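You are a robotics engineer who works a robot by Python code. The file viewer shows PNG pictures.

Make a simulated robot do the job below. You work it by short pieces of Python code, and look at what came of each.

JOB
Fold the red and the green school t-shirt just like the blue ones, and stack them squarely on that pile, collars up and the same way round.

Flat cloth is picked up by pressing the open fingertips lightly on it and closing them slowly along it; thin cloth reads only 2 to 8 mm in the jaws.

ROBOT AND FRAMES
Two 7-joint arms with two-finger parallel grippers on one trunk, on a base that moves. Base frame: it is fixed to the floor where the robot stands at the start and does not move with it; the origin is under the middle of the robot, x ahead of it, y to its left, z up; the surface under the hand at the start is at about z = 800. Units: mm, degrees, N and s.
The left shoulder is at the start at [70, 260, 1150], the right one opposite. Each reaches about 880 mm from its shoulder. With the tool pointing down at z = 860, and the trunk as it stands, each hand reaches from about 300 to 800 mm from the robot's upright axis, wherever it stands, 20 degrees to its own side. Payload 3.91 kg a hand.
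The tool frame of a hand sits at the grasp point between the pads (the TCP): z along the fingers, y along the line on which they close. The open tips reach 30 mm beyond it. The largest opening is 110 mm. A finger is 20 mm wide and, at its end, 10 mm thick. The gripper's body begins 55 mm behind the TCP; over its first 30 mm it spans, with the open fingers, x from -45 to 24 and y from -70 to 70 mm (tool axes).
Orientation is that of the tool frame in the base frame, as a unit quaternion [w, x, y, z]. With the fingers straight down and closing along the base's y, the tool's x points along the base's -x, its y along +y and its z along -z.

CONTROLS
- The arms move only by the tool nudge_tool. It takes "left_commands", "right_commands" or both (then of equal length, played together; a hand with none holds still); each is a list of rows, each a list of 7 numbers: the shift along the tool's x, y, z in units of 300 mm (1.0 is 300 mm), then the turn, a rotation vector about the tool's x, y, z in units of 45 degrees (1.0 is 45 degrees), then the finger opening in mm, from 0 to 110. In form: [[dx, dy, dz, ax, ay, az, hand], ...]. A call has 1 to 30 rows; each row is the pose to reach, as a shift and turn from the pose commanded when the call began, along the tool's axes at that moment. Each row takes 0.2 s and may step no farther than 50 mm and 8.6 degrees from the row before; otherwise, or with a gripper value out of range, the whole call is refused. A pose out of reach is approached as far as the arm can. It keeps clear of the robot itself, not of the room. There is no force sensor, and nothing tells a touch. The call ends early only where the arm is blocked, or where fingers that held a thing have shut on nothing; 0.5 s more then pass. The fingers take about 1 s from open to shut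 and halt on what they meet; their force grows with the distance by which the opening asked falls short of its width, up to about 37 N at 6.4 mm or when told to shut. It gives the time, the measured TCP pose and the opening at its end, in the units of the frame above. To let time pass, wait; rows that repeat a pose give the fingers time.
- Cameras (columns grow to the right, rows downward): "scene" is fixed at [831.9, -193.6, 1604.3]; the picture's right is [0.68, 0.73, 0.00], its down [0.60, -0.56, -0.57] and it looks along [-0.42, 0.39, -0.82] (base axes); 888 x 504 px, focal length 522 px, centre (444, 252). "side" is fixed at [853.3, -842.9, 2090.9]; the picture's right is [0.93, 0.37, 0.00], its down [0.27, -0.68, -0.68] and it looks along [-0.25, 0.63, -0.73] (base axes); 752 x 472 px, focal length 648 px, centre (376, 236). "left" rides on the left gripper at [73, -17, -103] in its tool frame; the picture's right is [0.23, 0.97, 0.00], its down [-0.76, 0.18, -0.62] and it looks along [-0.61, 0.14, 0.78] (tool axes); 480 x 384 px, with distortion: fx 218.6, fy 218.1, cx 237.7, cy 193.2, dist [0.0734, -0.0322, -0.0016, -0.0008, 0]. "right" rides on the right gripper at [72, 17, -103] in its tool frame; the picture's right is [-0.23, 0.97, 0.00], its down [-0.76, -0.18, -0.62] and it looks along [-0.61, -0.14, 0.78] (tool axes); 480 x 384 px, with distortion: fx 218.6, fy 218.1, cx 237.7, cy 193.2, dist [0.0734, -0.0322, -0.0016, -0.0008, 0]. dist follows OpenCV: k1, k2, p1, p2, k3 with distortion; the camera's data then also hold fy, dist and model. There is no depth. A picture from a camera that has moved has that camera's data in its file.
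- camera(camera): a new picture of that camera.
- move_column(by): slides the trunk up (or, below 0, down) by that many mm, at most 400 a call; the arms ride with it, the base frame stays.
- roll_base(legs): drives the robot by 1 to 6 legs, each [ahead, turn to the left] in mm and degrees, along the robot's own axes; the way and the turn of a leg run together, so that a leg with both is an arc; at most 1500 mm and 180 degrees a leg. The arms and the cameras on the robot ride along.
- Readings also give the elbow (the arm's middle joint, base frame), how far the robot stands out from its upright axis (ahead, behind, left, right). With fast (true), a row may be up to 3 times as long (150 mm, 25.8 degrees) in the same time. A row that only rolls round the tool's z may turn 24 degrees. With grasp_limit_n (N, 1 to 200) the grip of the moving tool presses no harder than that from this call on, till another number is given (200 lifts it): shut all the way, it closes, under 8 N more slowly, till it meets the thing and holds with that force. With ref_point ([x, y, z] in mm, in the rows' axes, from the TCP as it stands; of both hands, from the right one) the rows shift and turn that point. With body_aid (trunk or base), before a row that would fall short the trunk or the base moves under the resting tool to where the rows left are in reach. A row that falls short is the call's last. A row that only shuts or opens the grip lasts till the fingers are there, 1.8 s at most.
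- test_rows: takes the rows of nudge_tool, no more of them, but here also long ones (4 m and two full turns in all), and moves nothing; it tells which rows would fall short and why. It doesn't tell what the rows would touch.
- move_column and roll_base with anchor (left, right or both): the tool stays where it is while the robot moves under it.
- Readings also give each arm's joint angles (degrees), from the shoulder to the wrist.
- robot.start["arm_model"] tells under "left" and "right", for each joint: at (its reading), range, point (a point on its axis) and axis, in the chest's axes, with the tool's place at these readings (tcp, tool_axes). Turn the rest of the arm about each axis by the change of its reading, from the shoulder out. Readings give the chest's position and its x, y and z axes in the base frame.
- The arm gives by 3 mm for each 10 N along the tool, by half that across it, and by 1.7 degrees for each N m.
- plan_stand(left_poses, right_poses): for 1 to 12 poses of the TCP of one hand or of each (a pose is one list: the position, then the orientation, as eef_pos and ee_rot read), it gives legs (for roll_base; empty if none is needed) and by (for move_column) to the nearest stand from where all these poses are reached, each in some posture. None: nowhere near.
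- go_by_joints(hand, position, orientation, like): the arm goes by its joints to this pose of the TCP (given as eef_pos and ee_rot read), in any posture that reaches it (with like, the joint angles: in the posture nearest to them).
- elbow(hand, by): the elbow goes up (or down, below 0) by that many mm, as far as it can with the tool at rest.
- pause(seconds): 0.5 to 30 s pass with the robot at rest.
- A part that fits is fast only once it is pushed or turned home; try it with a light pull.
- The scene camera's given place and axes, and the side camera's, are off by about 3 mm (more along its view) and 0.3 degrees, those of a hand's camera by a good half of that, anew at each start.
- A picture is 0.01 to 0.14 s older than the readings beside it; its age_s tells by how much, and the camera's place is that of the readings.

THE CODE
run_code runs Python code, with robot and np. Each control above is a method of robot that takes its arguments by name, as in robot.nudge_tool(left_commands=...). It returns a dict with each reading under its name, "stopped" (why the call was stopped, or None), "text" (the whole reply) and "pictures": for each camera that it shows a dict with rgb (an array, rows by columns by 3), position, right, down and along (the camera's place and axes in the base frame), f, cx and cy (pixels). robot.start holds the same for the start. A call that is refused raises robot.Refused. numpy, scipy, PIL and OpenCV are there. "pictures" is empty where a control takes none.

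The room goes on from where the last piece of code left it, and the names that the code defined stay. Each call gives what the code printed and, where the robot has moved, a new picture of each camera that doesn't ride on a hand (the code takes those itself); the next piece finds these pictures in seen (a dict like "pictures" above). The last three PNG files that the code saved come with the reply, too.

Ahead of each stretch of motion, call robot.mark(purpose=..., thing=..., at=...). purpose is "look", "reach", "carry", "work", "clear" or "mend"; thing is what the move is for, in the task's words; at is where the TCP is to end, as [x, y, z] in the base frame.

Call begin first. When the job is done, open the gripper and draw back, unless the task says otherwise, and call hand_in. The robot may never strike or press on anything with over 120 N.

Request:
begin()

```text
The code runs in /workdir/runs/start0.
time_s: 0.0
left_eef_pos: [540.2, 330.0, 1068.6]
left_ee_rot: [-0.001, 0.0, 1.0, 0.0]
left_width: 109.9
left_joint angles: [132.5, 33.6, -129.1, 94.8, -74.7, 33.2, 143.5]
left_elbow: [325.0, 449.0, 1358.0]
right_eef_pos: [375.3, -94.3, 1127.6]
right_ee_rot: [0.0, 0.0, 1.0, 0.0]
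right_width: 109.9
right_joint angles: [158.4, 8.3, -130.0, 123.1, -30.9, 44.2, -155.8]
right_elbow: [228.0, -291.0, 1494.0]
trunk travel left (down, up): [-660.0, 280.0]
robot x, y, heading: [-0.6, -4.4, -0.1]
stands out: [590.0, 280.0, 530.0, 370.0]
chest position: [0.2, 0.1, 1150.3]
chest axes: [[1.0, 0.0, -0.0002], [0.0, 1.0, -0.0001], [0.0002, 0.0001, 1.0]]
at 0 s; pictures: scene, side
```

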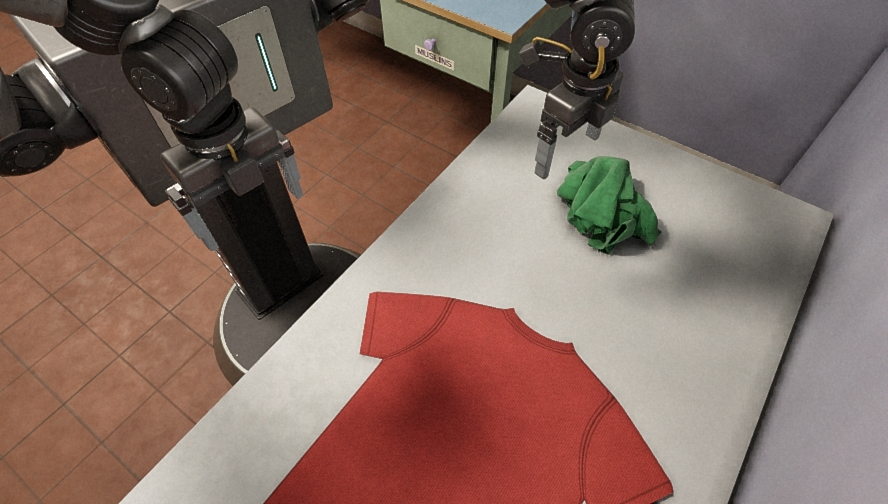

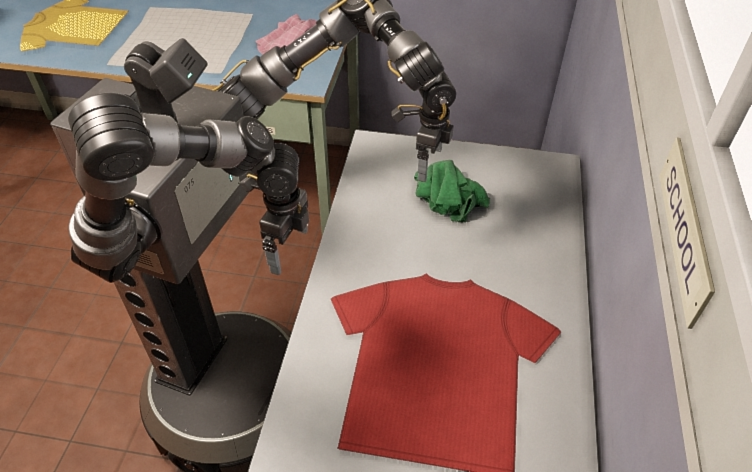

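```python
from PIL import Image
import cv2
print(robot.start.keys())
for k,v in robot.start.items():
    if k not in('pictures',): print(k, v)
P={}
for c in ['left','right','scene','side']:
    r=robot.camera(camera=c)
    P[c]=r['pictures'][c]
    print(c,{k:v for k,v in P[c].items() if k!='rgb'})
Image.fromarray(np.hstack([P['left']['rgb'],P['right']['rgb']])).resize((1920,768),Image.LANCZOS).save('hands.png')
Image.fromarray(P['side']['rgb']).resize((1504,944),Image.LANCZOS).save('side.png')
Image.fromarray(P['scene']['rgb']).resize((1776,1008),Image.LANCZOS).save('scene.png')
```

```text
dict_keys(['stopped', 'text', 'time_s', 'left_eef_pos', 'left_ee_rot', 'left_width', 'left_joint angles', 'left_elbow', 'right_eef_pos', 'right_ee_rot', 'right_width', 'right_joint angles', 'right_elbow', 'trunk travel left (down, up)', 'robot x, y, heading', 'stands out', 'chest position', 'chest axes', 'pictures', 'arm_model'])
stopped None
text time_s: 0.0
left_eef_pos: [540.2, 330.0, 1068.6]
left_ee_rot: [-0.001, 0.0, 1.0, 0.0]
left_width: 109.9
left_joint angles: [132.5, 33.6, -129.1, 94.8, -74.7, 33.2, 143.5]
left_elbow: [325.0, 449.0, 1358.0]
right_eef_pos: [375.3, -94.3, 1127.6]
right_ee_rot: [0.0, 0.0, 1.0, 0.0]
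right_width: 109.9
right_joint angles: [158.4, 8.3, -130.0, 123.1, -30.9, 44.2, -155.8]
right_elbow: [228.0, -291.0, 1494.0]
trunk travel left (down, up): [-660.0, 280.0]
robot x, y, heading: [-0.6, -4.4, -0.1]
stands out: [590.0, 280.0, 530.0, 370.0]
chest position: [0.2, 0.1, 1150.3]
chest axes: [[1.0, 0.0, -0.0002], [0.0, 1.0, -0.0001], [0.0002, 0.0001, 1.0]]
time_s 0.0
left_eef_pos [540.2, 330.0, 1068.6]
left_ee_rot [-0.001, 0.0, 1.0, 0.0]
left_width 109.9
left_joint angles [132.5, 33.6, -129.1, 94.8, -74.7, 33.2, 143.5]
left_elbow [325.0, 449.0, 1358.0]
right_eef_pos [375.3, -94.3, 1127.6]
right_ee_rot [0.0, 0.0, 1.0, 0.0]
right_width 109.9
right_joint angles [158.4, 8.3, -130.0, 123.1, -30.9, 44.2, -155.8]
right_elbow [228.0, -291.0, 1494.0]
trunk travel left (down, up) [-660.0, 280.0]
robot x, y, heading [-0.6, -4.4, -0.1]
stands out [590.0, 280.0, 530.0, 370.0]
chest position [0.2, 0.1, 1150.3]
chest axes [[1.0, 0.0, -0.0002], [0.0, 1.0, -0.0001], [0.0002, 0.0001, 1.0]]
arm_model {'left': {'at': [132.54, 33.57, -129.14, 94.77, -74.74, 33.2, 143.51], 'range': [[-66.0, 170.0], [-23.0, 147.0], [-147.0, 147.0], [2.0, 144.0], [-84.0, 84.0], [-115.0, 115.0], [-172.0, 172.0]], 'point': [[69.8, 187.7, 0.1], [69.8, 260.0, 0.1], [139.5, 322.8, 64.1], [325.1, 449.2, 207.9], [506.0, 304.5, 173.5], [540.0, 329.8, 108.6], [540.0, 329.8, 53.6]], 'axis': [[0.0, -1.0, -0.0001], [-0.6762, -0.0001, 0.7367], [-0.6138, -0.553, -0.5634], [0.2673, 0.5259, -0.8074], [-0.6734, -0.4973, -0.5469], [-0.5945, 0.8041, 0.0009], [0.0012, -0.0003, 1.0]], 'slides': [False, False, False, False, False, False, False], 'tcp': [539.8, 329.9, -81.4], 'tool_axes': [[-1.0, 0.0002, 0.0012], [0.0002, 1.0, 0.0003], [-0.0012, 0.0003, -1.0]]}, 'right': {'at': [158.4, 8.29, -129.99, 123.13, -30.94, 44.22, -155.83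], 'range': [[-66.0, 170.0], [-23.0, 147.0], [-147.0, 147.0], [2.0, 144.0], [-84.0, 84.0], [-115.0, 115.0], [-172.0, 172.0]], 'point': [[69.8, -187.9, 0.1], [69.8, -260.3, 0.1], [111.2, -276.6, 104.5], [227.4, -291.4, 344.1], [325.5, -116.6, 223.0], [374.9, -94.5, 167.5], [374.9, -94.5, 112.5]], 'axis': [[0.0, -1.0, -0.0001], [0.9298, 0.0, -0.368], [0.3642, -0.1443, 0.9201], [-0.6783, 0.6359, 0.3682], [0.6538, 0.2935, 0.6975], [-0.4094, 0.9124, -0.0002], [0.0002, -0.0002, -1.0]], 'slides': [False, False, False, False, False, False, False], 'tcp': [374.9, -94.5, -22.5], 'tool_axes': [[-1.0, 0.0001, -0.0002], [0.0001, 1.0, -0.0002], [0.0002, -0.0002, -1.0]]}}
left {'position': array([ 467.7,  313.8, 1171.5]), 'right': array([-2.276e-01,  9.738e-01,  2.000e-04]), 'down': array([0.7618, 0.1779, 0.623 ]), 'along': array([ 0.6066,  0.1419, -0.7822]), 'f': 218.6, 'cx': 237.7, 'cy': 193.2, 'fy': 218.1, 'dist': array([ 0.0734, -0.0322, -0.0016, -0.0008,  0.    ]), 'model': 'radial', 'age_s': 0.032}
right {'position': array([ 301.8,  -76.5, 1230.7]), 'right': array([ 2.268e-01,  9.739e-01, -2.000e-04]), 'down': array([ 0.761 , -0.177 ,  0.6242]), 'along': array([ 0.6078, -0.1417, -0.7813]), 'f': 218.6, 'cx': 237.7, 'cy': 193.2, 'fy': 218.1, 'dist': array([ 0.0734, -0.0322, -0.0016, -0.0008,  0.    ]), 'model': 'radial', 'age_s': 0.027}
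scene {'position': array([ 831.9, -193.6, 1604.3]), 'right': array([0.6815, 0.7319, 0.    ]), 'down': array([ 0.5991, -0.5578, -0.5744]), 'along': array([-0.4204,  0.3914, -0.8186]), 'f': 521.7, 'cx': 444.0, 'cy': 252.0, 'age_s': 0.037}
side {'position': array([ 853.3, -842.9, 2090.9]), 'right': array([0.9306, 0.3661, 0.    ]), 'down': array([ 0.2684, -0.6823, -0.68  ]), 'along': array([-0.249 ,  0.6328, -0.7332]), 'f': 648.4, 'cx': 376.0, 'cy': 236.0, 'age_s': 0.046}
at 0 s; pictures: hands.png, side.png, scene.png
```

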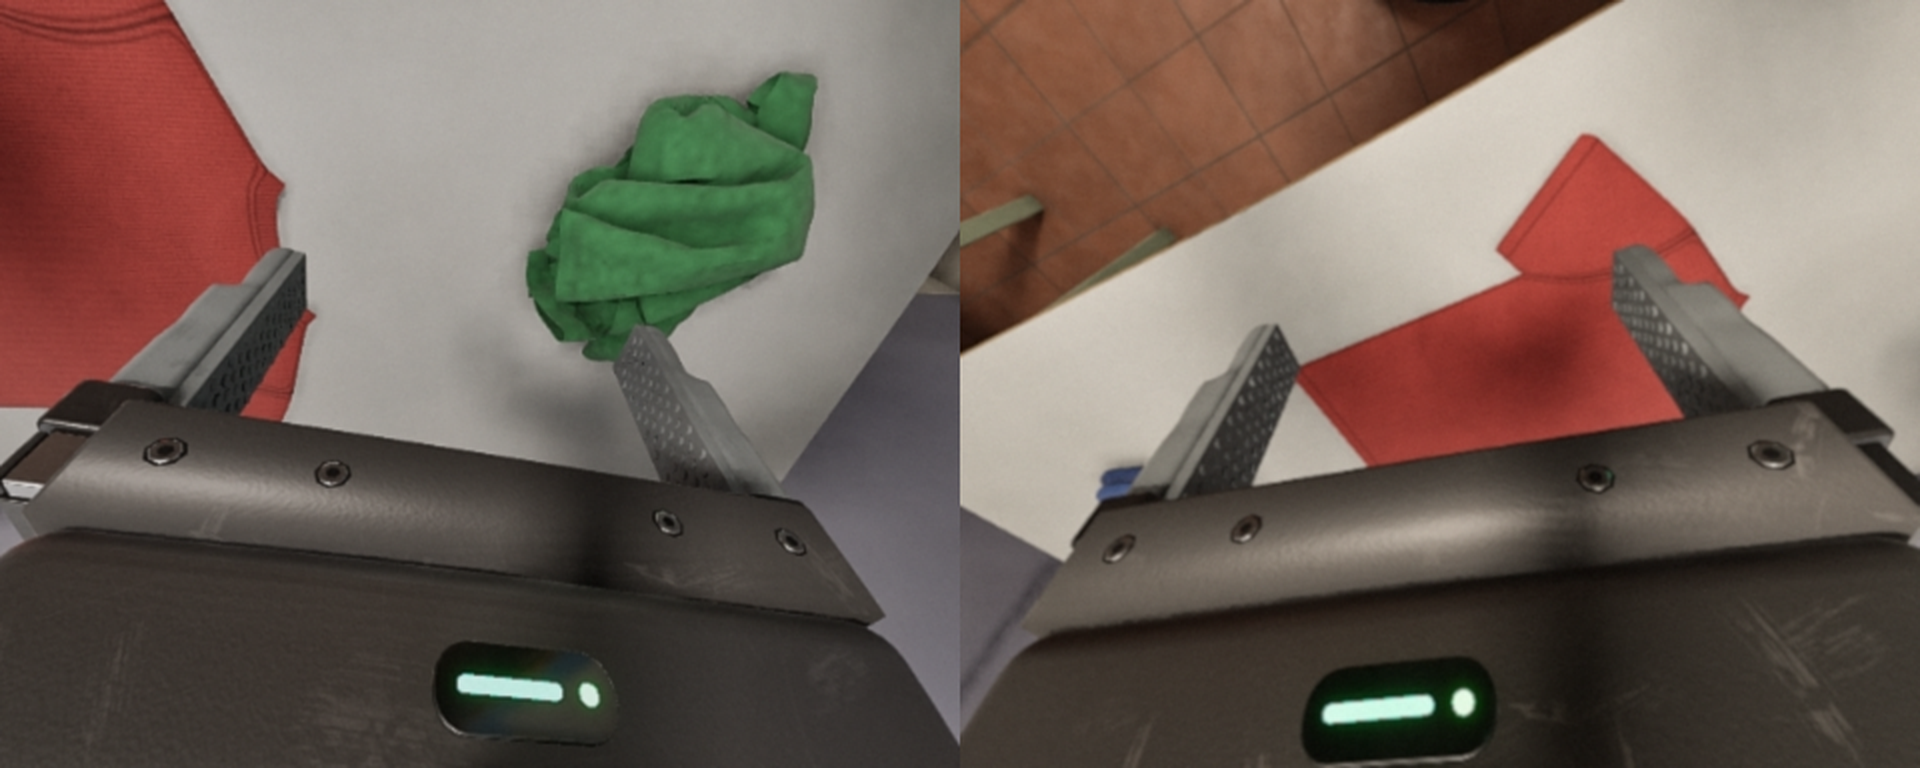

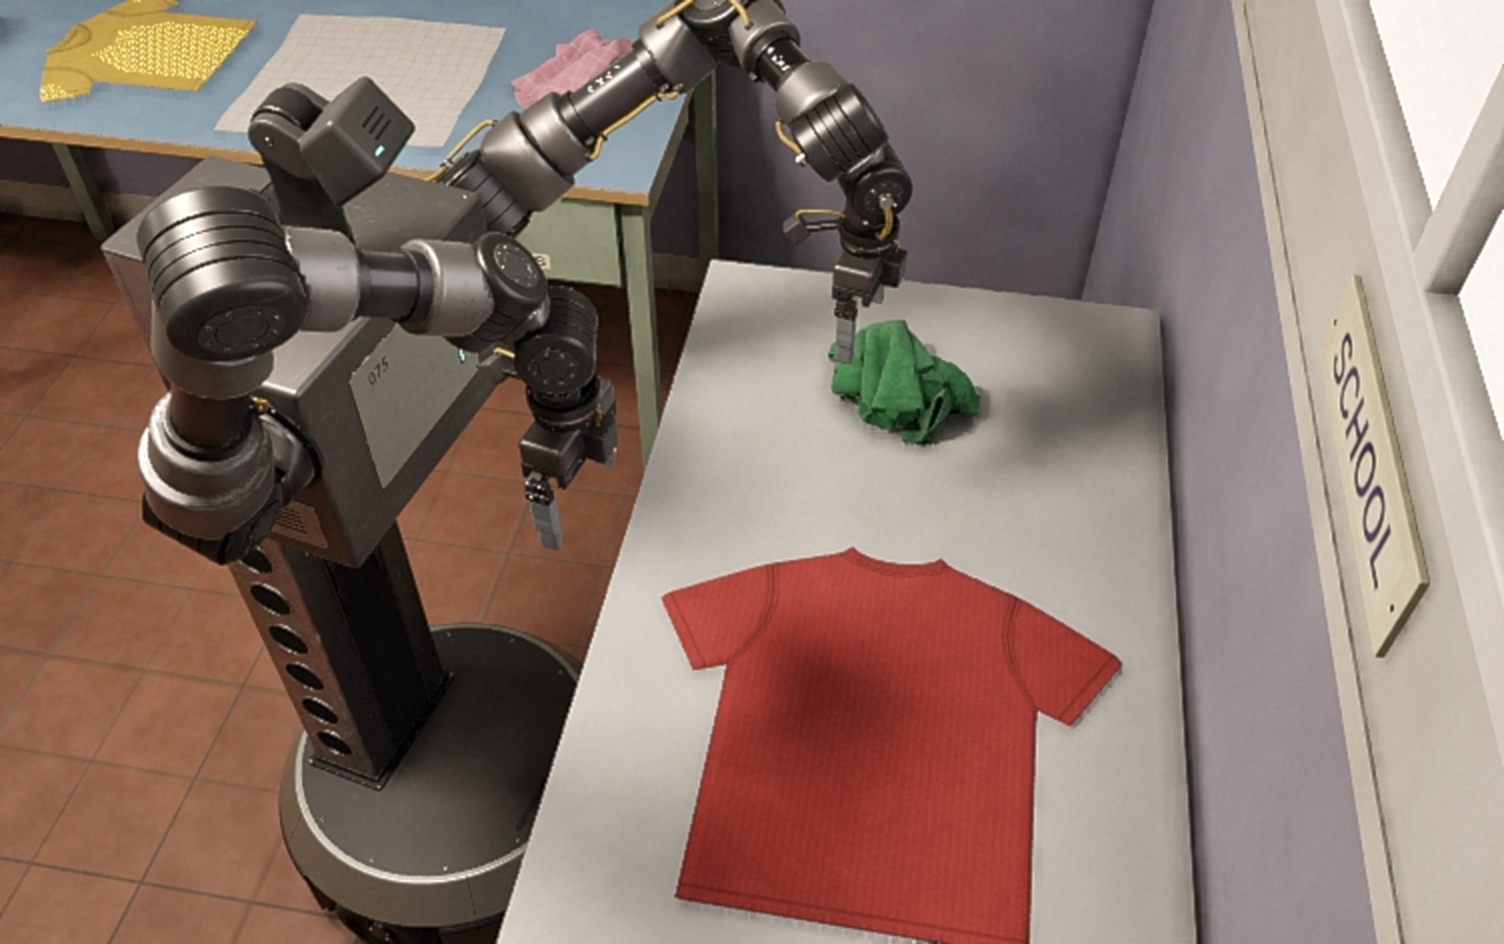

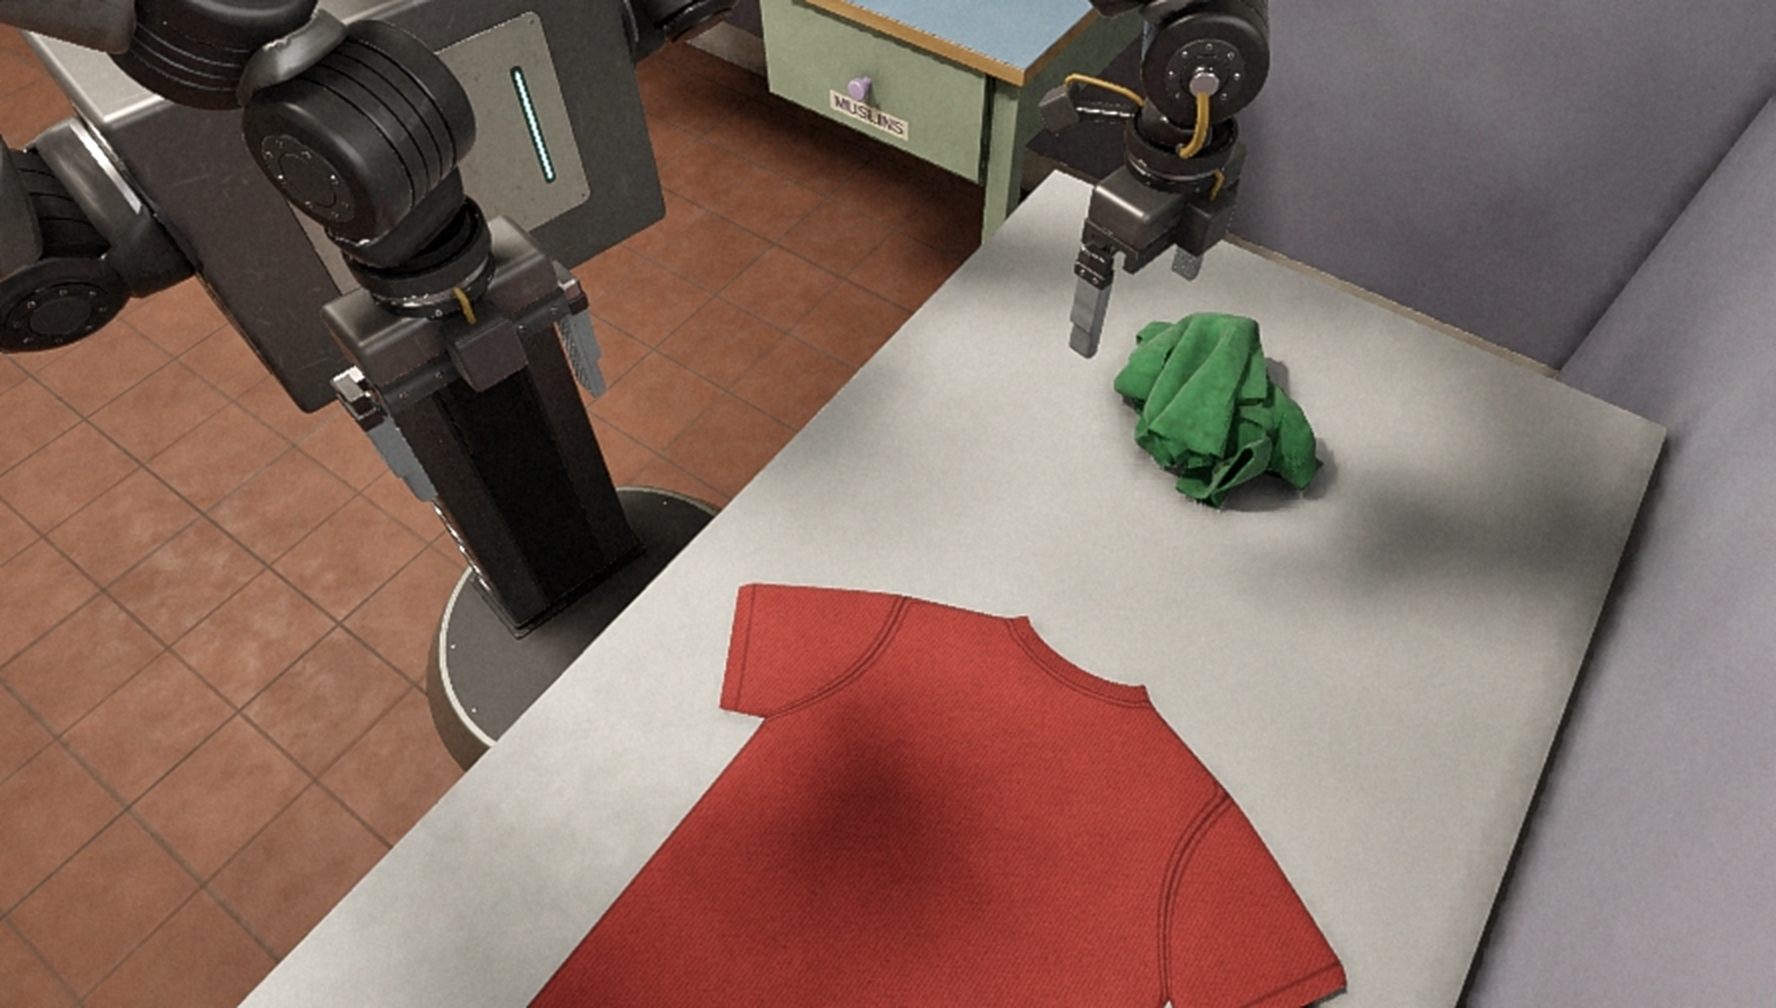

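```python
from PIL import ImageDraw
def proj(p,X):
    X=np.asarray(X,float)
    d=X-p['position']
    x=d@p['right'];y=d@p['down'];z=d@p['along']
    zz=np.where(z>1e-6,z,np.nan)
    a=x/zz;b=y/zz
    if 'dist' in p:
        k1,k2,p1,p2,k3=p['dist']
        r2=a*a+b*b
        bad=r2>2.6
        rad=1+k1*r2+k2*r2*r2+k3*r2**3
        a2=a*rad+2*p1*a*b+p2*(r2+2*a*a)
        b2=b*rad+p1*(r2+2*b*b)+2*p2*a*b
        a=np.where(bad,np.nan,a2);b=np.where(bad,np.nan,b2)
    return np.stack([p['cx']+p['f']*a,p['cy']+p.get('fy',p['f'])*b],-1)
def ray(p,u,v):
    if 'dist' in p:
        K=np.array([[p['f'],0,p['cx']],[0,p['fy'],p['cy']],[0,0,1]])
        a,b=cv2.undistortPointsIter(np.array([[[u,v]]],float),K,np.array(p['dist']),None,None,(3,100,1e-9))[0,0]
    else:
        a=(u-p['cx'])/p['f'];b=(v-p['cy'])/p['f']
    d=p['along']+a*p['right']+b*p['down']
    return d/np.linalg.norm(d)
def onz(p,u,v,z=800):
    d=ray(p,u,v);t=(z-p['position'][2])/d[2]
    return p['position']+t*d
def tri(obs):
    A=np.zeros((3,3));b=np.zeros(3)
    for p,u,v in obs:
        d=ray(p,u,v);M=np.eye(3)-np.outer(d,d);A+=M;b+=M@p['position']
    X=np.linalg.solve(A,b)
    return X,[np.round(proj(p,X)-[u,v],1) for p,u,v in obs]
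def top(p,x0=200,x1=1100,y0=-1100,y1=800,z=800,s=1.0,grid=100):
    # picture: up=+x, left=+y
    W=int((y1-y0)*s);H=int((x1-x0)*s)
    ys=y1-(np.arange(W)+.5)/s;xs=x1-(np.arange(H)+.5)/s
    X,Y=np.meshgrid(xs,ys,indexing='ij')
    uv=proj(p,np.stack([X,Y,np.full_like(X,z)],-1))
    uv=np.nan_to_num(uv,nan=-10).astype(np.float32)
    off=0.5 if 'dist' not in p else 0.0
    im=cv2.remap(p['rgb'],uv[...,0]-off,uv[...,1]-off,cv2.INTER_CUBIC)
    im=Image.fromarray(im)
    if grid:
        d=ImageDraw.Draw(im,'RGBA')
        for x in range(int(np.ceil(x0/grid)*grid),int(x1)+1,grid):
            d.line([(0,(x1-x)*s),(W,(x1-x)*s)],fill=(255,255,0,70));d.text((2,(x1-x)*s+1),str(x),fill=(255,255,0,255))
        for y in range(int(np.ceil(y0/grid)*grid),int(y1)+1,grid):
            d.line([((y1-y)*s,0),((y1-y)*s,H)],fill=(255,255,0,70));d.text(((y1-y)*s+2,2),str(y),fill=(255,255,0,255))
    return im
top(P['side']).save('t1.png');top(P['scene']).save('t2.png');top(P['right']).save('t3.png')
for a,b in [((1027/2,617/2),(853/2,548/2)),((1145/2,686/2),(942/2,560/2)),((741/2,586/2),(663/2,597/2)),((1346/2,985/2),(1121/2,663/2)),((1666/2,429/2),(1160/2,311/2)),((1057/2,171/2),(710/2,260/2))]:
    print(tri([(P['scene'],*a),(P['side'],*b)]))
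```

```text
(array([583.39442485, 206.31219543, 784.06576057]), [array([-0.5, -1. ]), array([0.5, 0.5])])
(array([697.01560039, 231.60899418, 781.84003194]), [array([-0.9, -1.1]), array([0.8, 0.4])])
(array([388.1703745 ,  37.4338007 , 791.34259318]), [array([-0.3, -1. ]), array([0.4, 0.6])])
(array([942.57225622, 141.94424939, 803.39864223]), [array([-2.8, -1.5]), array([ 1.7, -0. ])])
(array([873.74401915, 734.33276873, 864.10474329]), [array([-1. ,  0.6]), array([ 0.4, -0.5])])
(array([160.01827635, 729.04058207, 754.18493752]), [array([ 0.2, -0.5]), array([-0. ,  0.4])])
at 0 s; pictures: t1.png, t2.png, t3.png
```

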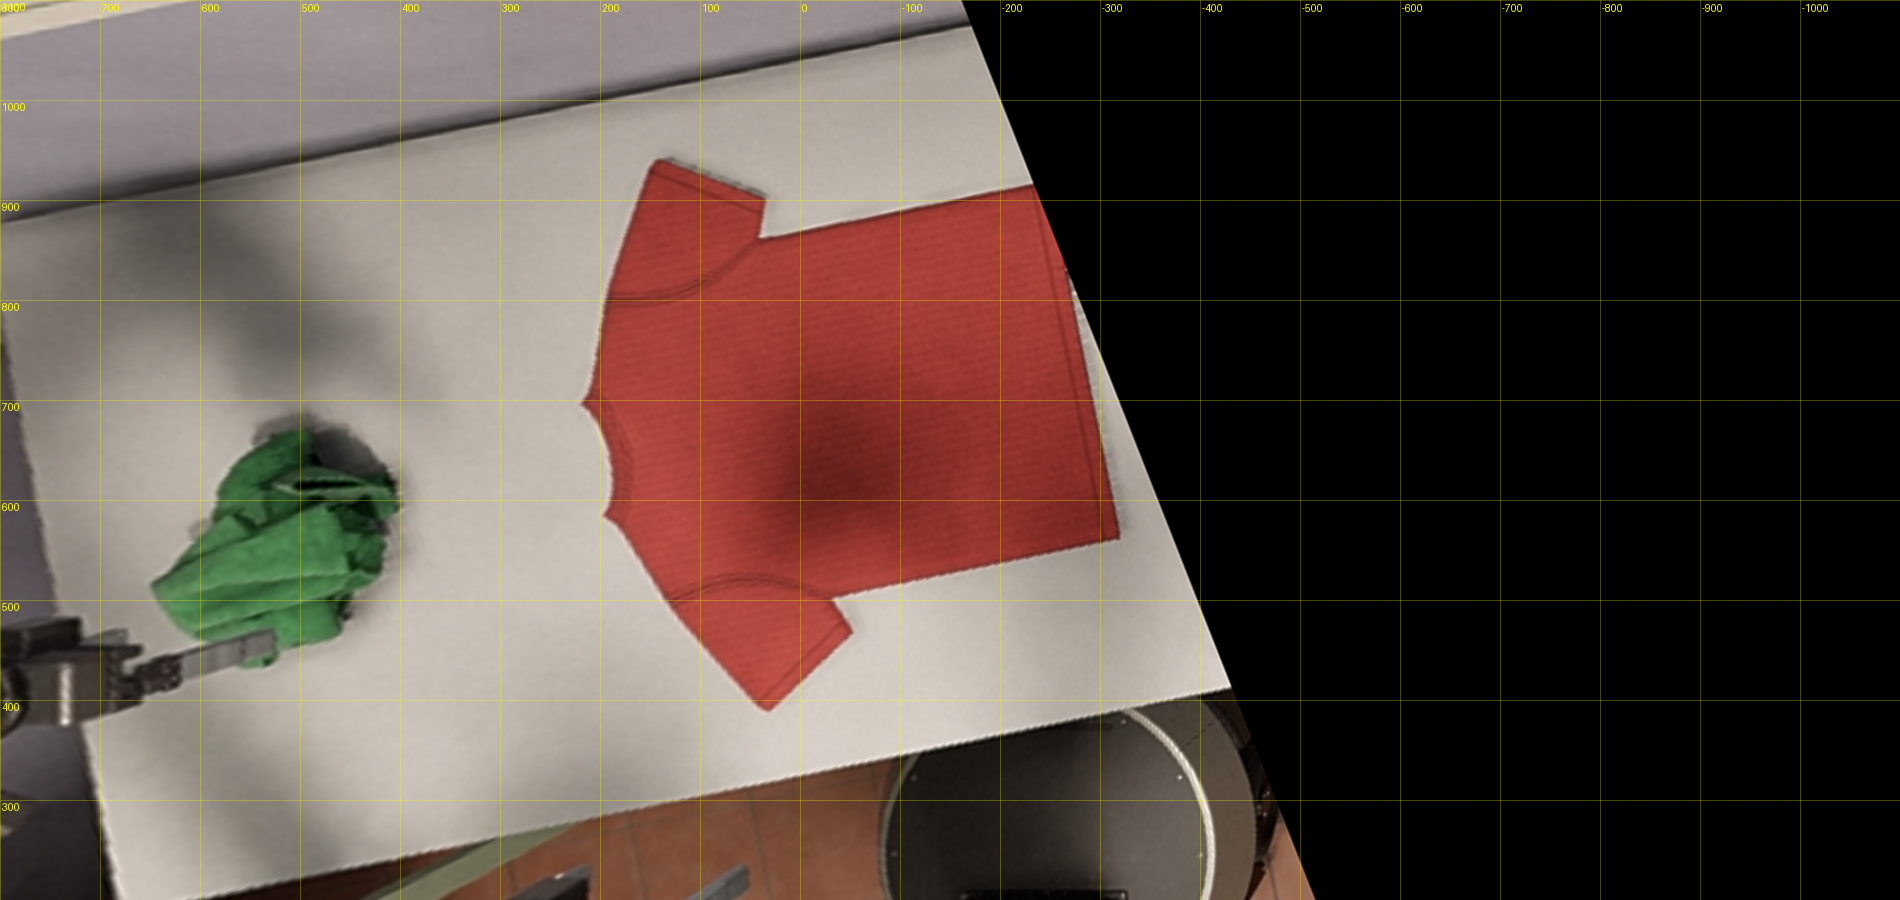

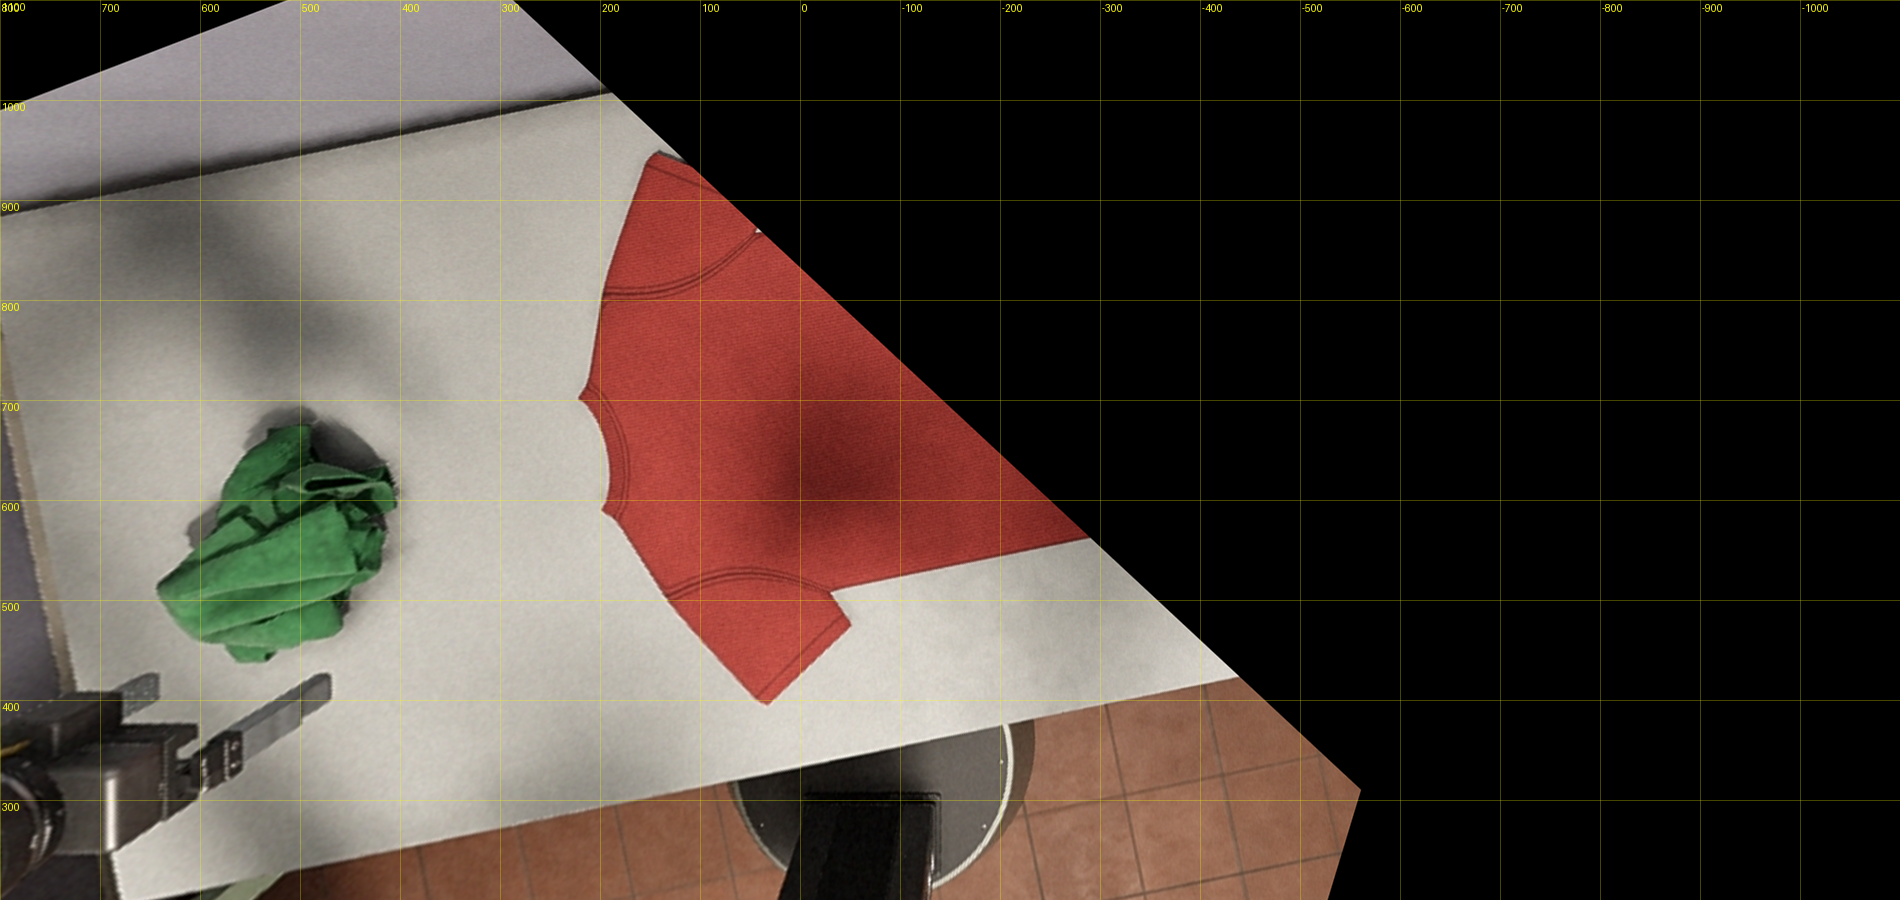

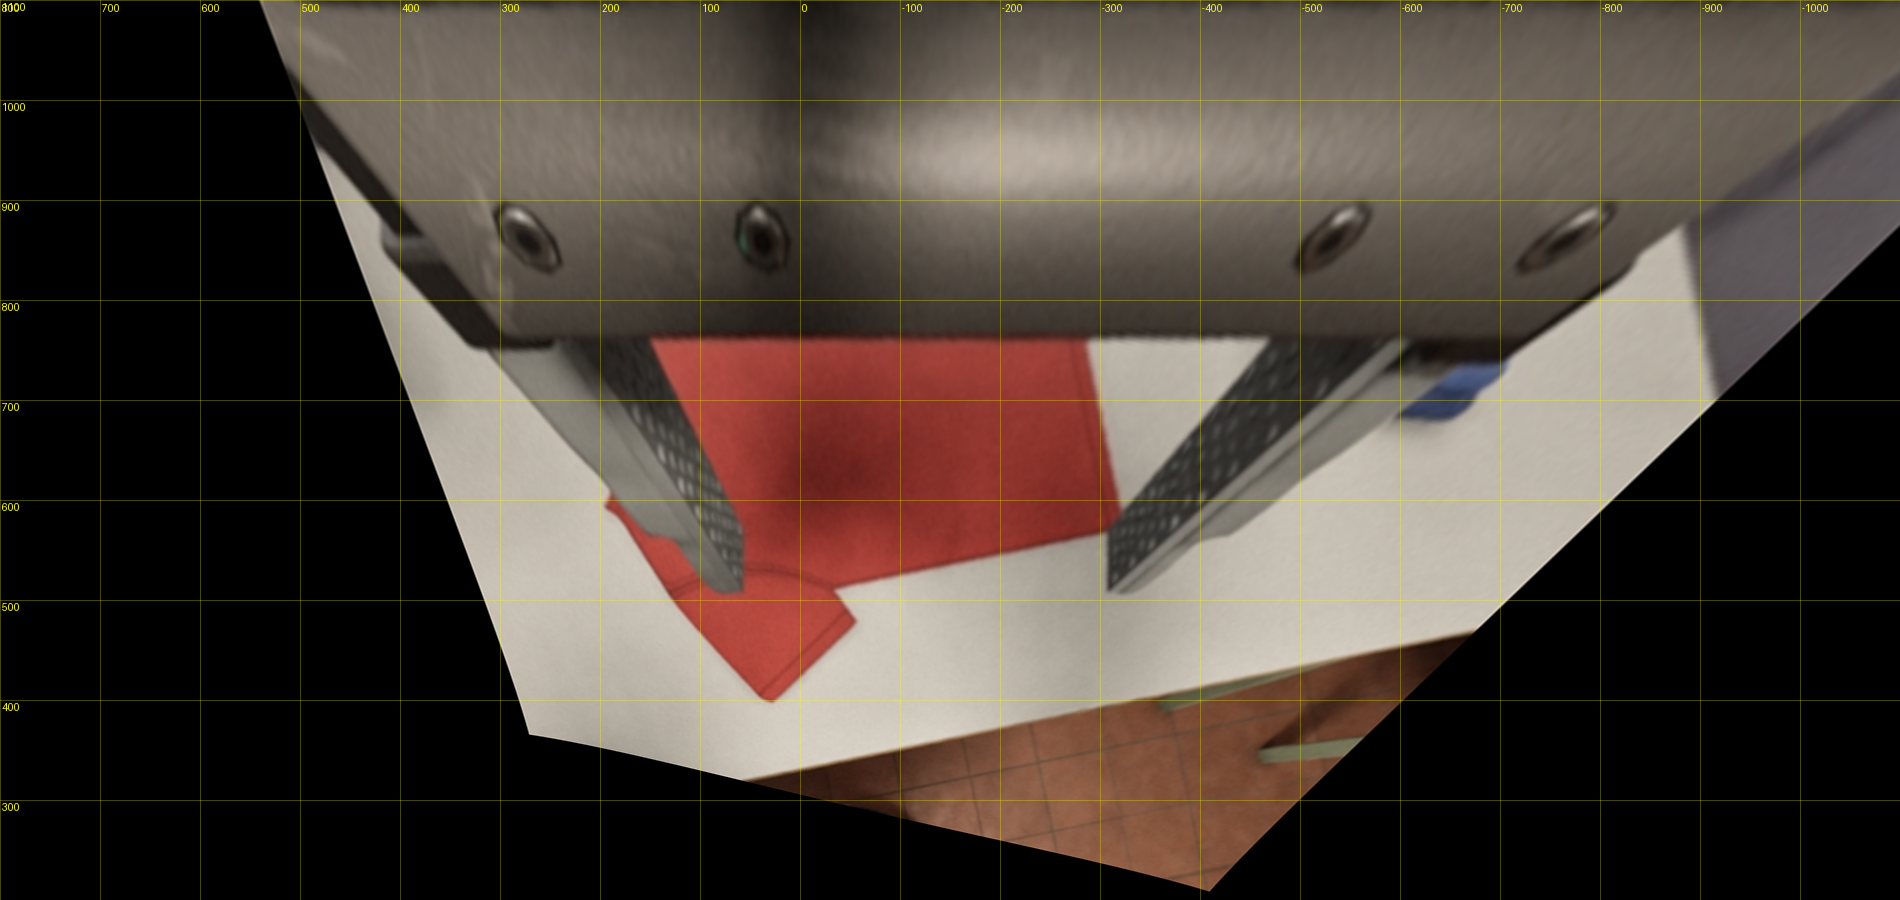

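```python
import time
from scipy.spatial.transform import Rotation as Rot, Slerp
from scipy.interpolate import PchipInterpolator
R0=np.diag([-1.,1,-1])
def q2R(q): return Rot.from_quat([q[1],q[2],q[3],q[0]]).as_matrix()
def R2q(R):
    x,y,z,w=Rot.from_matrix(R).as_quat();return [float(w),float(x),float(y),float(z)]
def Rz(a): return Rot.from_euler('z',a,degrees=True).as_matrix()
def Ry(a): return Rot.from_euler('y',a,degrees=True).as_matrix()
def Rx(a): return Rot.from_euler('x',a,degrees=True).as_matrix()
def ori(yaw=0,tilt=0,roll=0,spin=0): return Rz(yaw)@Ry(-tilt)@Rx(roll)@Rz(spin)@R0
CMD={};LAST={'r':robot.start}
def sync(r=None,hands=('left','right')):
    r=r or LAST['r']
    for h in hands:
        g=CMD[h][2] if h in CMD else 110.
        CMD[h]=(np.array(r[h+'_eef_pos'],float),q2R(r[h+'_ee_rot']),g)
sync()
def rowsof(h,poses,start=None):
    p0,Rc,_=start or CMD[h]
    return [[float(v) for v in list(Rc.T@(np.array(p)-p0)/300)+list(Rot.from_matrix(Rc.T@R).as_rotvec(degrees=True)/45)+[min(110,max(0,g))]] for p,R,g in poses]
def line(a,b,n):
    sl=Slerp([0,1],Rot.from_matrix([a[1],b[1]]))
    return [(np.array(a[0])*(1-t)+np.array(b[0])*t,sl(t).as_matrix(),a[2]*(1-t)+b[2]*t) for t in np.arange(1,n+1)/n]
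def nsteps(a,b,v=40,w=7.5):
    return max(1e-3,np.linalg.norm(np.array(a[0])-np.array(b[0]))/v,np.degrees(Rot.from_matrix(a[1].T@b[1]).magnitude())/w)
def spline(wps,ts,n):
    ts=np.array(ts,float);tt=np.arange(1,n+1)/n*ts[-1];tt[-1]=ts[-1]
    pp=PchipInterpolator(ts,np.array([w[0] for w in wps],float))(tt)
    RR=Slerp(ts,Rot.from_matrix([w[1] for w in wps]))(tt).as_matrix()
    gg=np.interp(tt,ts,[w[2] for w in wps])
    return list(zip(pp,RR,gg))
def plan(left=None,right=None,v=40,w=7.5):
    W={h:[CMD[h]]+list(x) for h,x in(('left',left),('right',right)) if x}
    m=len(next(iter(W.values())))
    vs=v if isinstance(v,(list,tuple)) else [v]*(m-1)
    ts=np.r_[0,np.cumsum([max(0.3,max(nsteps(W[h][i],W[h][i+1],vs[i],w) for h in W)) for i in range(m-1)])]
    n=int(np.ceil(ts[-1]))
    while True:
        out={h:spline(W[h],ts,n) for h in W}
        ok=all(nsteps(a,b,49,8.4)<=1 for h in W for a,b in zip([CMD[h]]+out[h][:-1],out[h]))
        if ok: return out
        n+=1
def report(r):
    s='t=%.1f stopped=%s'%(r['time_s'],r['stopped'])
    for h in('left','right'):
        p=np.array(r[h+'_eef_pos']);e=np.degrees(Rot.from_matrix(q2R(r[h+'_ee_rot']).T@CMD[h][1]).magnitude())
        s+='\n  %s %s err %s %.1fdeg w=%.1f q=%s'%(h,p,np.round(p-CMD[h][0],1),e,r[h+'_width'],np.round(r[h+'_joint angles']).astype(int).tolist())
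    print(s)
def play(out,quiet=False,**kw):
    n=len(next(iter(out.values())));k=int(np.ceil(n/30));m=int(np.ceil(n/k))
    for i in range(0,n,m):
        args={h+'_commands':rowsof(h,out[h][i:i+m]) for h in out}
        r=robot.nudge_tool(**args,**kw);LAST['r']=r
        for h in out:
            p,R,g=out[h][i:i+m][-1];CMD[h]=(np.array(p,float),R,g)
        far=any(np.linalg.norm(np.array(r[h+'_eef_pos'])-CMD[h][0])>15 for h in out)
        if r['stopped'] or far:
            report(r);print('!!',r['text']);sync(r,list(out));raise RuntimeError('stopped')
    if not quiet: report(r)
    return r
def go(left=None,right=None,v=40,w=7.5,**kw): return play(plan(left,right,v,w),**kw)
def test(left=None,right=None):
    r=robot.test_rows(**{h+'_commands':rowsof(h,x) for h,x in(('left',left),('right',right)) if x})
    return r['text']
def cam(c):
    p=robot.camera(camera=c)['pictures'][c];P[c]=p;return p
def save(p,name,s=2,box=None):
    im=Image.fromarray(p['rgb'])
    if box: im=im.crop(box)
    im.resize((int(im.width*s),int(im.height*s)),Image.LANCZOS).save(name)
P0=dict(P)
print(test(right=[([640,-540,1080],ori(0,8),110)]))
print(test(right=[([680,-560,1050],ori(0,10),110)]))
```

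```text
right hand would fall short: row 1 (row 1: joint 3, 7 at its end (1 is at the shoulder); short by 416.0 mm and 7.0 degrees; another posture of the arm reaches the last pose; with body_aid the robot looks for a place from which the rows are in reach)
right hand would fall short: row 1 (row 1: joint 3, 7 at its end (1 is at the shoulder); short by 456.0 mm and 9.0 degrees; another posture of the arm reaches the last pose; with body_aid the robot looks for a place from which the rows are in reach)
at 0 s; pictures: scene, side
```

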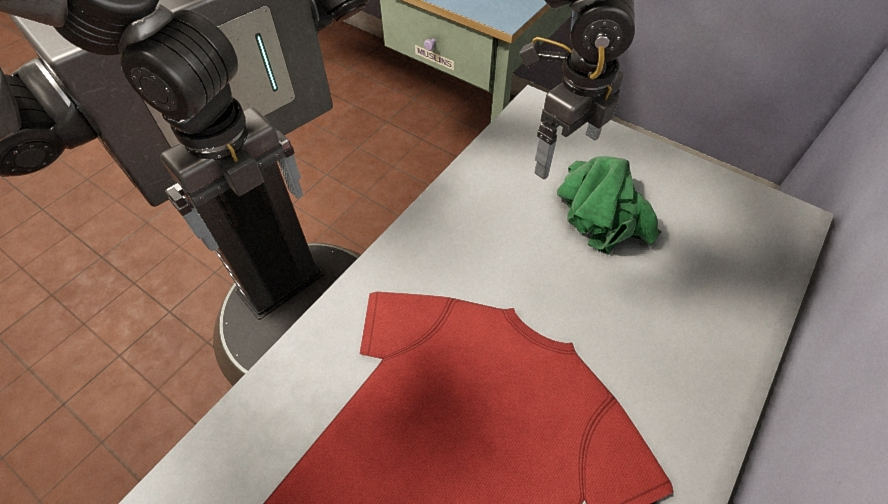

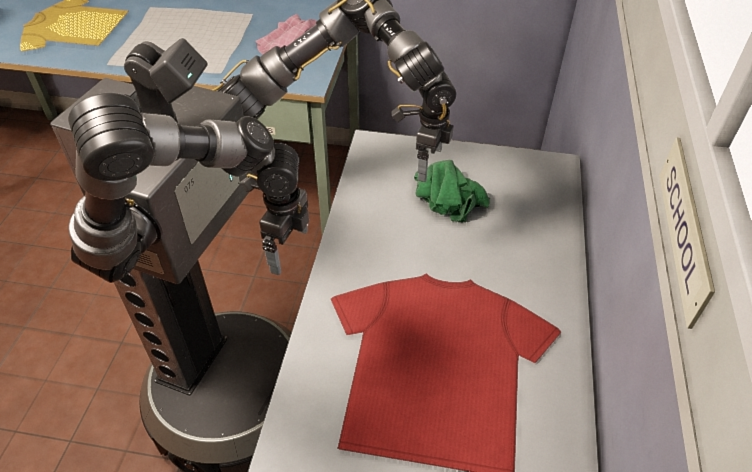

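```python
from scipy.optimize import least_squares
AM=robot.start['arm_model']
def rod(k,a):
    K=np.array([[0,-k[2],k[1]],[k[2],0,-k[0]],[-k[1],k[0],0]]);return np.eye(3)+np.sin(a)*K+(1-np.cos(a))*K@K
for h in AM:
    AM[h]['_ax']=np.array(AM[h]['axis'])/np.linalg.norm(AM[h]['axis'],axis=1)[:,None];AM[h]['_pt']=np.array(AM[h]['point']);AM[h]['_rg']=np.array(AM[h]['range'])
def chest(r=None):
    r=r or LAST['r'];return np.array(r['chest position'],float),np.array(r['chest axes'],float).T
def fk(h,q,ch=None,full=False):
    m=AM[h];c,C=ch or chest();R=C.copy();t=c.copy();pts=[];axs=[]
    for i in range(7):
        pts.append(R@m['_pt'][i]+t);axs.append(R@m['_ax'][i])
        Q=rod(m['_ax'][i],np.radians(q[i]-m['at'][i]));t=t+R@(m['_pt'][i]-Q@m['_pt'][i]);R=R@Q
    p=R@np.array(m['tcp'])+t;Rt=R@np.array(m['tool_axes']).T
    return (p,Rt,np.array(pts),np.array(axs)) if full else (p,Rt)
def ik(h,p,R,q0,ch=None,it=60,margin=3,center=0.0):
    q=np.array(q0,float);rg=AM[h]['_rg'];lo=rg[:,0]+margin;hi=rg[:,1]-margin
    q=np.clip(q,lo,hi)
    for k in range(it):
        pp,RR,pts,axs=fk(h,q,ch,True)
        e=np.r_[(np.array(p)-pp)/200,Rot.from_matrix(R@RR.T).as_rotvec()]
        J=np.vstack([np.cross(axs,pp-pts).T/200,axs.T])
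        if np.linalg.norm(e)<1e-3 and (center==0 or k>it-10): break
        free=np.ones(7)
        for _ in range(3):
            Jf=J*free;Ji=Jf.T@np.linalg.inv(Jf@Jf.T+2e-3*np.eye(6));dq=Ji@e
            if center and k<it-10:
                u=(q-(lo+hi)/2)/((hi-lo)/2);dq=dq+(np.diag(free)-np.linalg.pinv(Jf)@Jf)@(-center*u**5)
            dq=np.degrees(dq);dq*=min(1,20/max(1e-9,np.abs(dq).max()))
            bad=((q<=lo+1e-6)&(dq<0))|((q>=hi-1e-6)&(dq>0))
            if not bad.any():break
            free[bad]=0
        q=np.clip(q+dq,lo,hi)
    pp,RR=fk(h,q,ch)
    return q,np.linalg.norm(np.array(p)-pp),np.degrees(Rot.from_matrix(R@RR.T).magnitude())
def allik(h,p,R,ch=None,n=30):
    rng=np.random.default_rng(0);rg=AM[h]['_rg'];out=[]
    for i in range(n):
        q,e,a=ik(h,p,R,rng.uniform(rg[:,0],rg[:,1]),ch,it=90,center=0.3)
        if e<2 and a<1 and not any(np.abs(q-o).max()<20 for o in out): out.append(q)
    return out
def marg(h,q):
    rg=AM[h]['_rg'];return np.minimum(q-rg[:,0],rg[:,1]-q).min()
for h,p in(('right',[600,-200,850]),('left',[600,200,850]),('right',[640,-540,1080])):
  for yaw in(0,90,180,-90):
    print(h,p,yaw)
    for q in allik(h,p,ori(0,10,0,yaw)):
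        print('    ',np.round(q).astype(int),'margin',round(marg(h,q)),'elbow',np.round(fk(h,q,None,True)[2][3]))
```

```text
right [600, -200, 850] 0
     [  94   24 -105   88  -72   -5  153] margin 12 elbow [ 427. -389. 1167.]
right [600, -200, 850] 90
     [  97   23 -112   89  -67   -2   65] margin 17 elbow [ 427. -384. 1185.]
right [600, -200, 850] 180
     [  97   23 -112   89  -67   -2  -25] margin 17 elbow [ 427. -383. 1185.]
right [600, -200, 850] -90
     [  98   23 -114   89  -65   -1 -114] margin 19 elbow [ 428. -382. 1190.]
left [600, 200, 850] 0
     [  94   24 -105   88  -72   -5  153] margin 12 elbow [ 427.  389. 1167.]
left [600, 200, 850] 90
     [  98   23 -114   89  -65   -1 -114] margin 19 elbow [ 427.  382. 1190.]
left [600, 200, 850] 180
     [  97   23 -112   89  -67   -2  -25] margin 17 elbow [ 427.  384. 1185.]
left [600, 200, 850] -90
     [  97   23 -112   89  -67   -2   65] margin 17 elbow [ 427.  384. 1185.]
right [640, -540, 1080] 0
     [ 119   19  124   40   78   41 -148] margin 6 elbow [ 386. -405. 1304.]
     [ 120   32 -140   38  -80   40   92] margin 4 elbow [ 367. -446. 1296.]
right [640, -540, 1080] 90
     [123  18 132  50  64  48 110] margin 15 elbow [ 378. -396. 1326.]
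     [ 121   33 -140   39  -79   41    2] margin 5 elbow [ 366. -447. 1297.]
right [640, -540, 1080] 180
     [ 121   33 -141   39  -79   41  -87] margin 5 elbow [ 365. -447. 1298.]
     [122  18 130  48  67  47  22] margin 17 elbow [ 380. -397. 1322.]
right [640, -540, 1080] -90
     [122  18 130  48  67  47 -67] margin 17 elbow [ 380. -397. 1321.]
at 0 s; pictures: none, as the robot has not moved
```

```python
T=([660,-440,1060],ori(-65,14),110)
print(test(right=[T]))
```

```text
right hand would fall short: row 1 (row 1: joint 3, 7 at its end (1 is at the shoulder); short by 32.0 mm and 4.0 degrees; another posture of the arm reaches the last pose; with body_aid the robot looks for a place from which the rows are in reach)
at 0 s; pictures: scene, side
```

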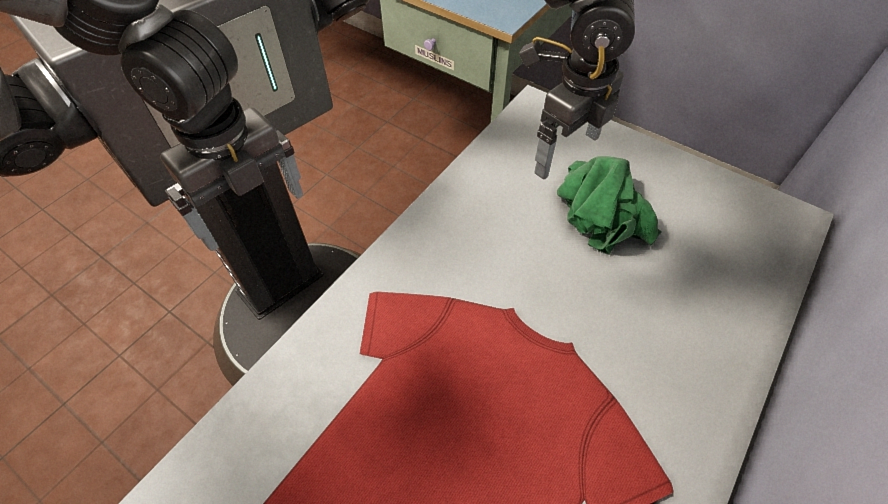

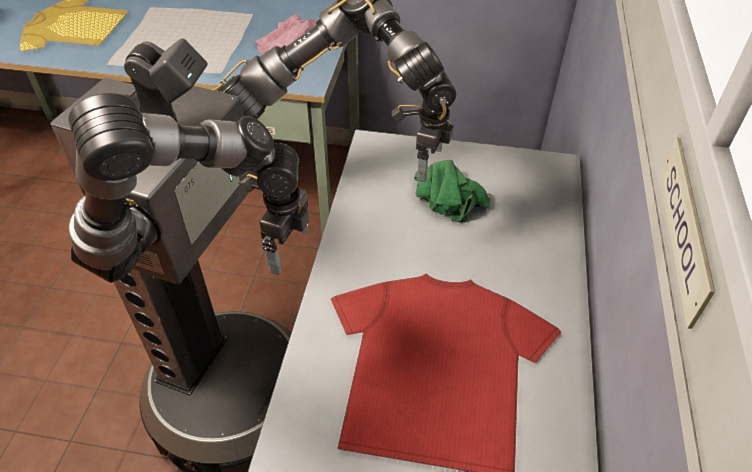

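```python
for T in [([660,-440,1060],ori(-80,14),110),([680,-440,1050],ori(-78.6,12,12),110),([700,-450,1040],ori(-78.6,10,15),110),([700,-450,1040],ori(-90,10,15),110)]:
    print(T[0],T[1][:,2].round(2),test(right=[T]))
    print([np.round(q) for q in allik('right',T[0],T[1])])
```

```text
[660, -440, 1060] [ 0.04 -0.24 -0.97] every row is in reach
[array([117.,  -3., 121.,  55.,  66.,  45., -69.]), array([ 120.,   19., -144.,   50.,  -79.,   34., -169.])]
[680, -440, 1050] [ 0.24 -0.16 -0.96] every row is in reach
[array([116.,  -5., 115.,  63.,  65.,  25., -75.]), array([ 122.,   29., -136.,   61.,  -69.,   23., -162.])]
[700, -450, 1040] [ 0.29 -0.11 -0.95] every row is in reach
[array([113.,  -1., 115.,  55.,  67.,  23., -72.]), array([ 119.,   29., -136.,   56.,  -64.,   25., -164.])]
[700, -450, 1040] [ 0.26 -0.17 -0.95] every row is in reach
[array([113.,  -2., 114.,  54.,  66.,  25., -59.]), array([ 117.,   27., -134.,   53.,  -69.,   23., -156.])]
at 0 s; pictures: scene, side
```

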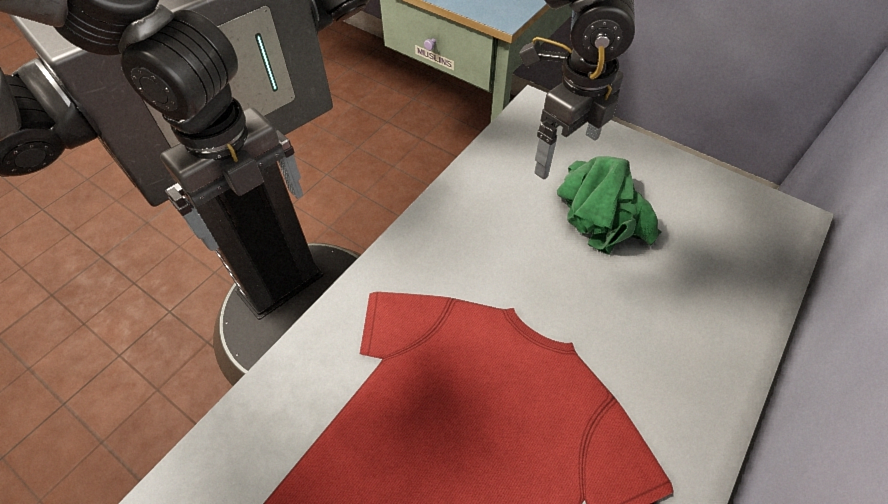

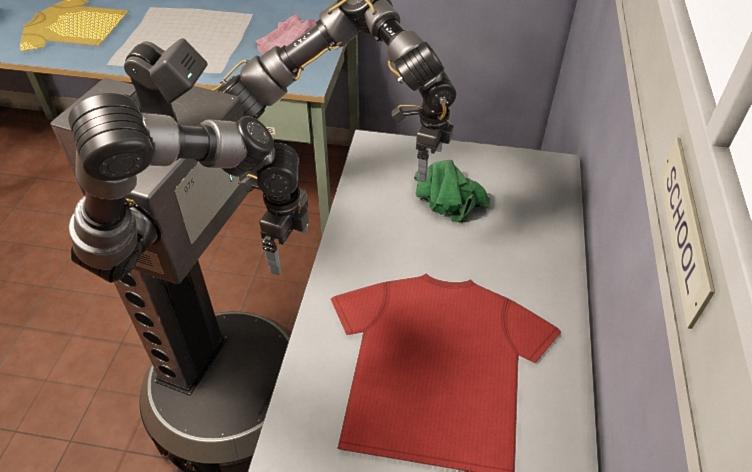

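```python
T=([700,-450,1040],ori(-85,10,15),110)
robot.mark(purpose='look',thing='pile of blue t-shirts',at=T[0])
go(right=[T])
p=cam('right');B1=p
save(p,'a.png',3)
top(p,x0=500,x1=1150,y0=-950,y1=-250,z=830,s=1.6,grid=50).save('b.png')
```

```text
t=3.1 stopped=None
  left [ 540.5  330.  1068.4] err [ 0.3  0.  -0.2] 0.0deg w=109.9 q=[132, 34, -129, 95, -75, 33, 144]
  right [ 699.8 -450.3 1040. ] err [-0.2 -0.3  0. ] 0.1deg w=109.9 q=[119, 28, -136, 55, -66, 24, -159]
at 3 s; pictures: scene, side, a.png, b.png
```

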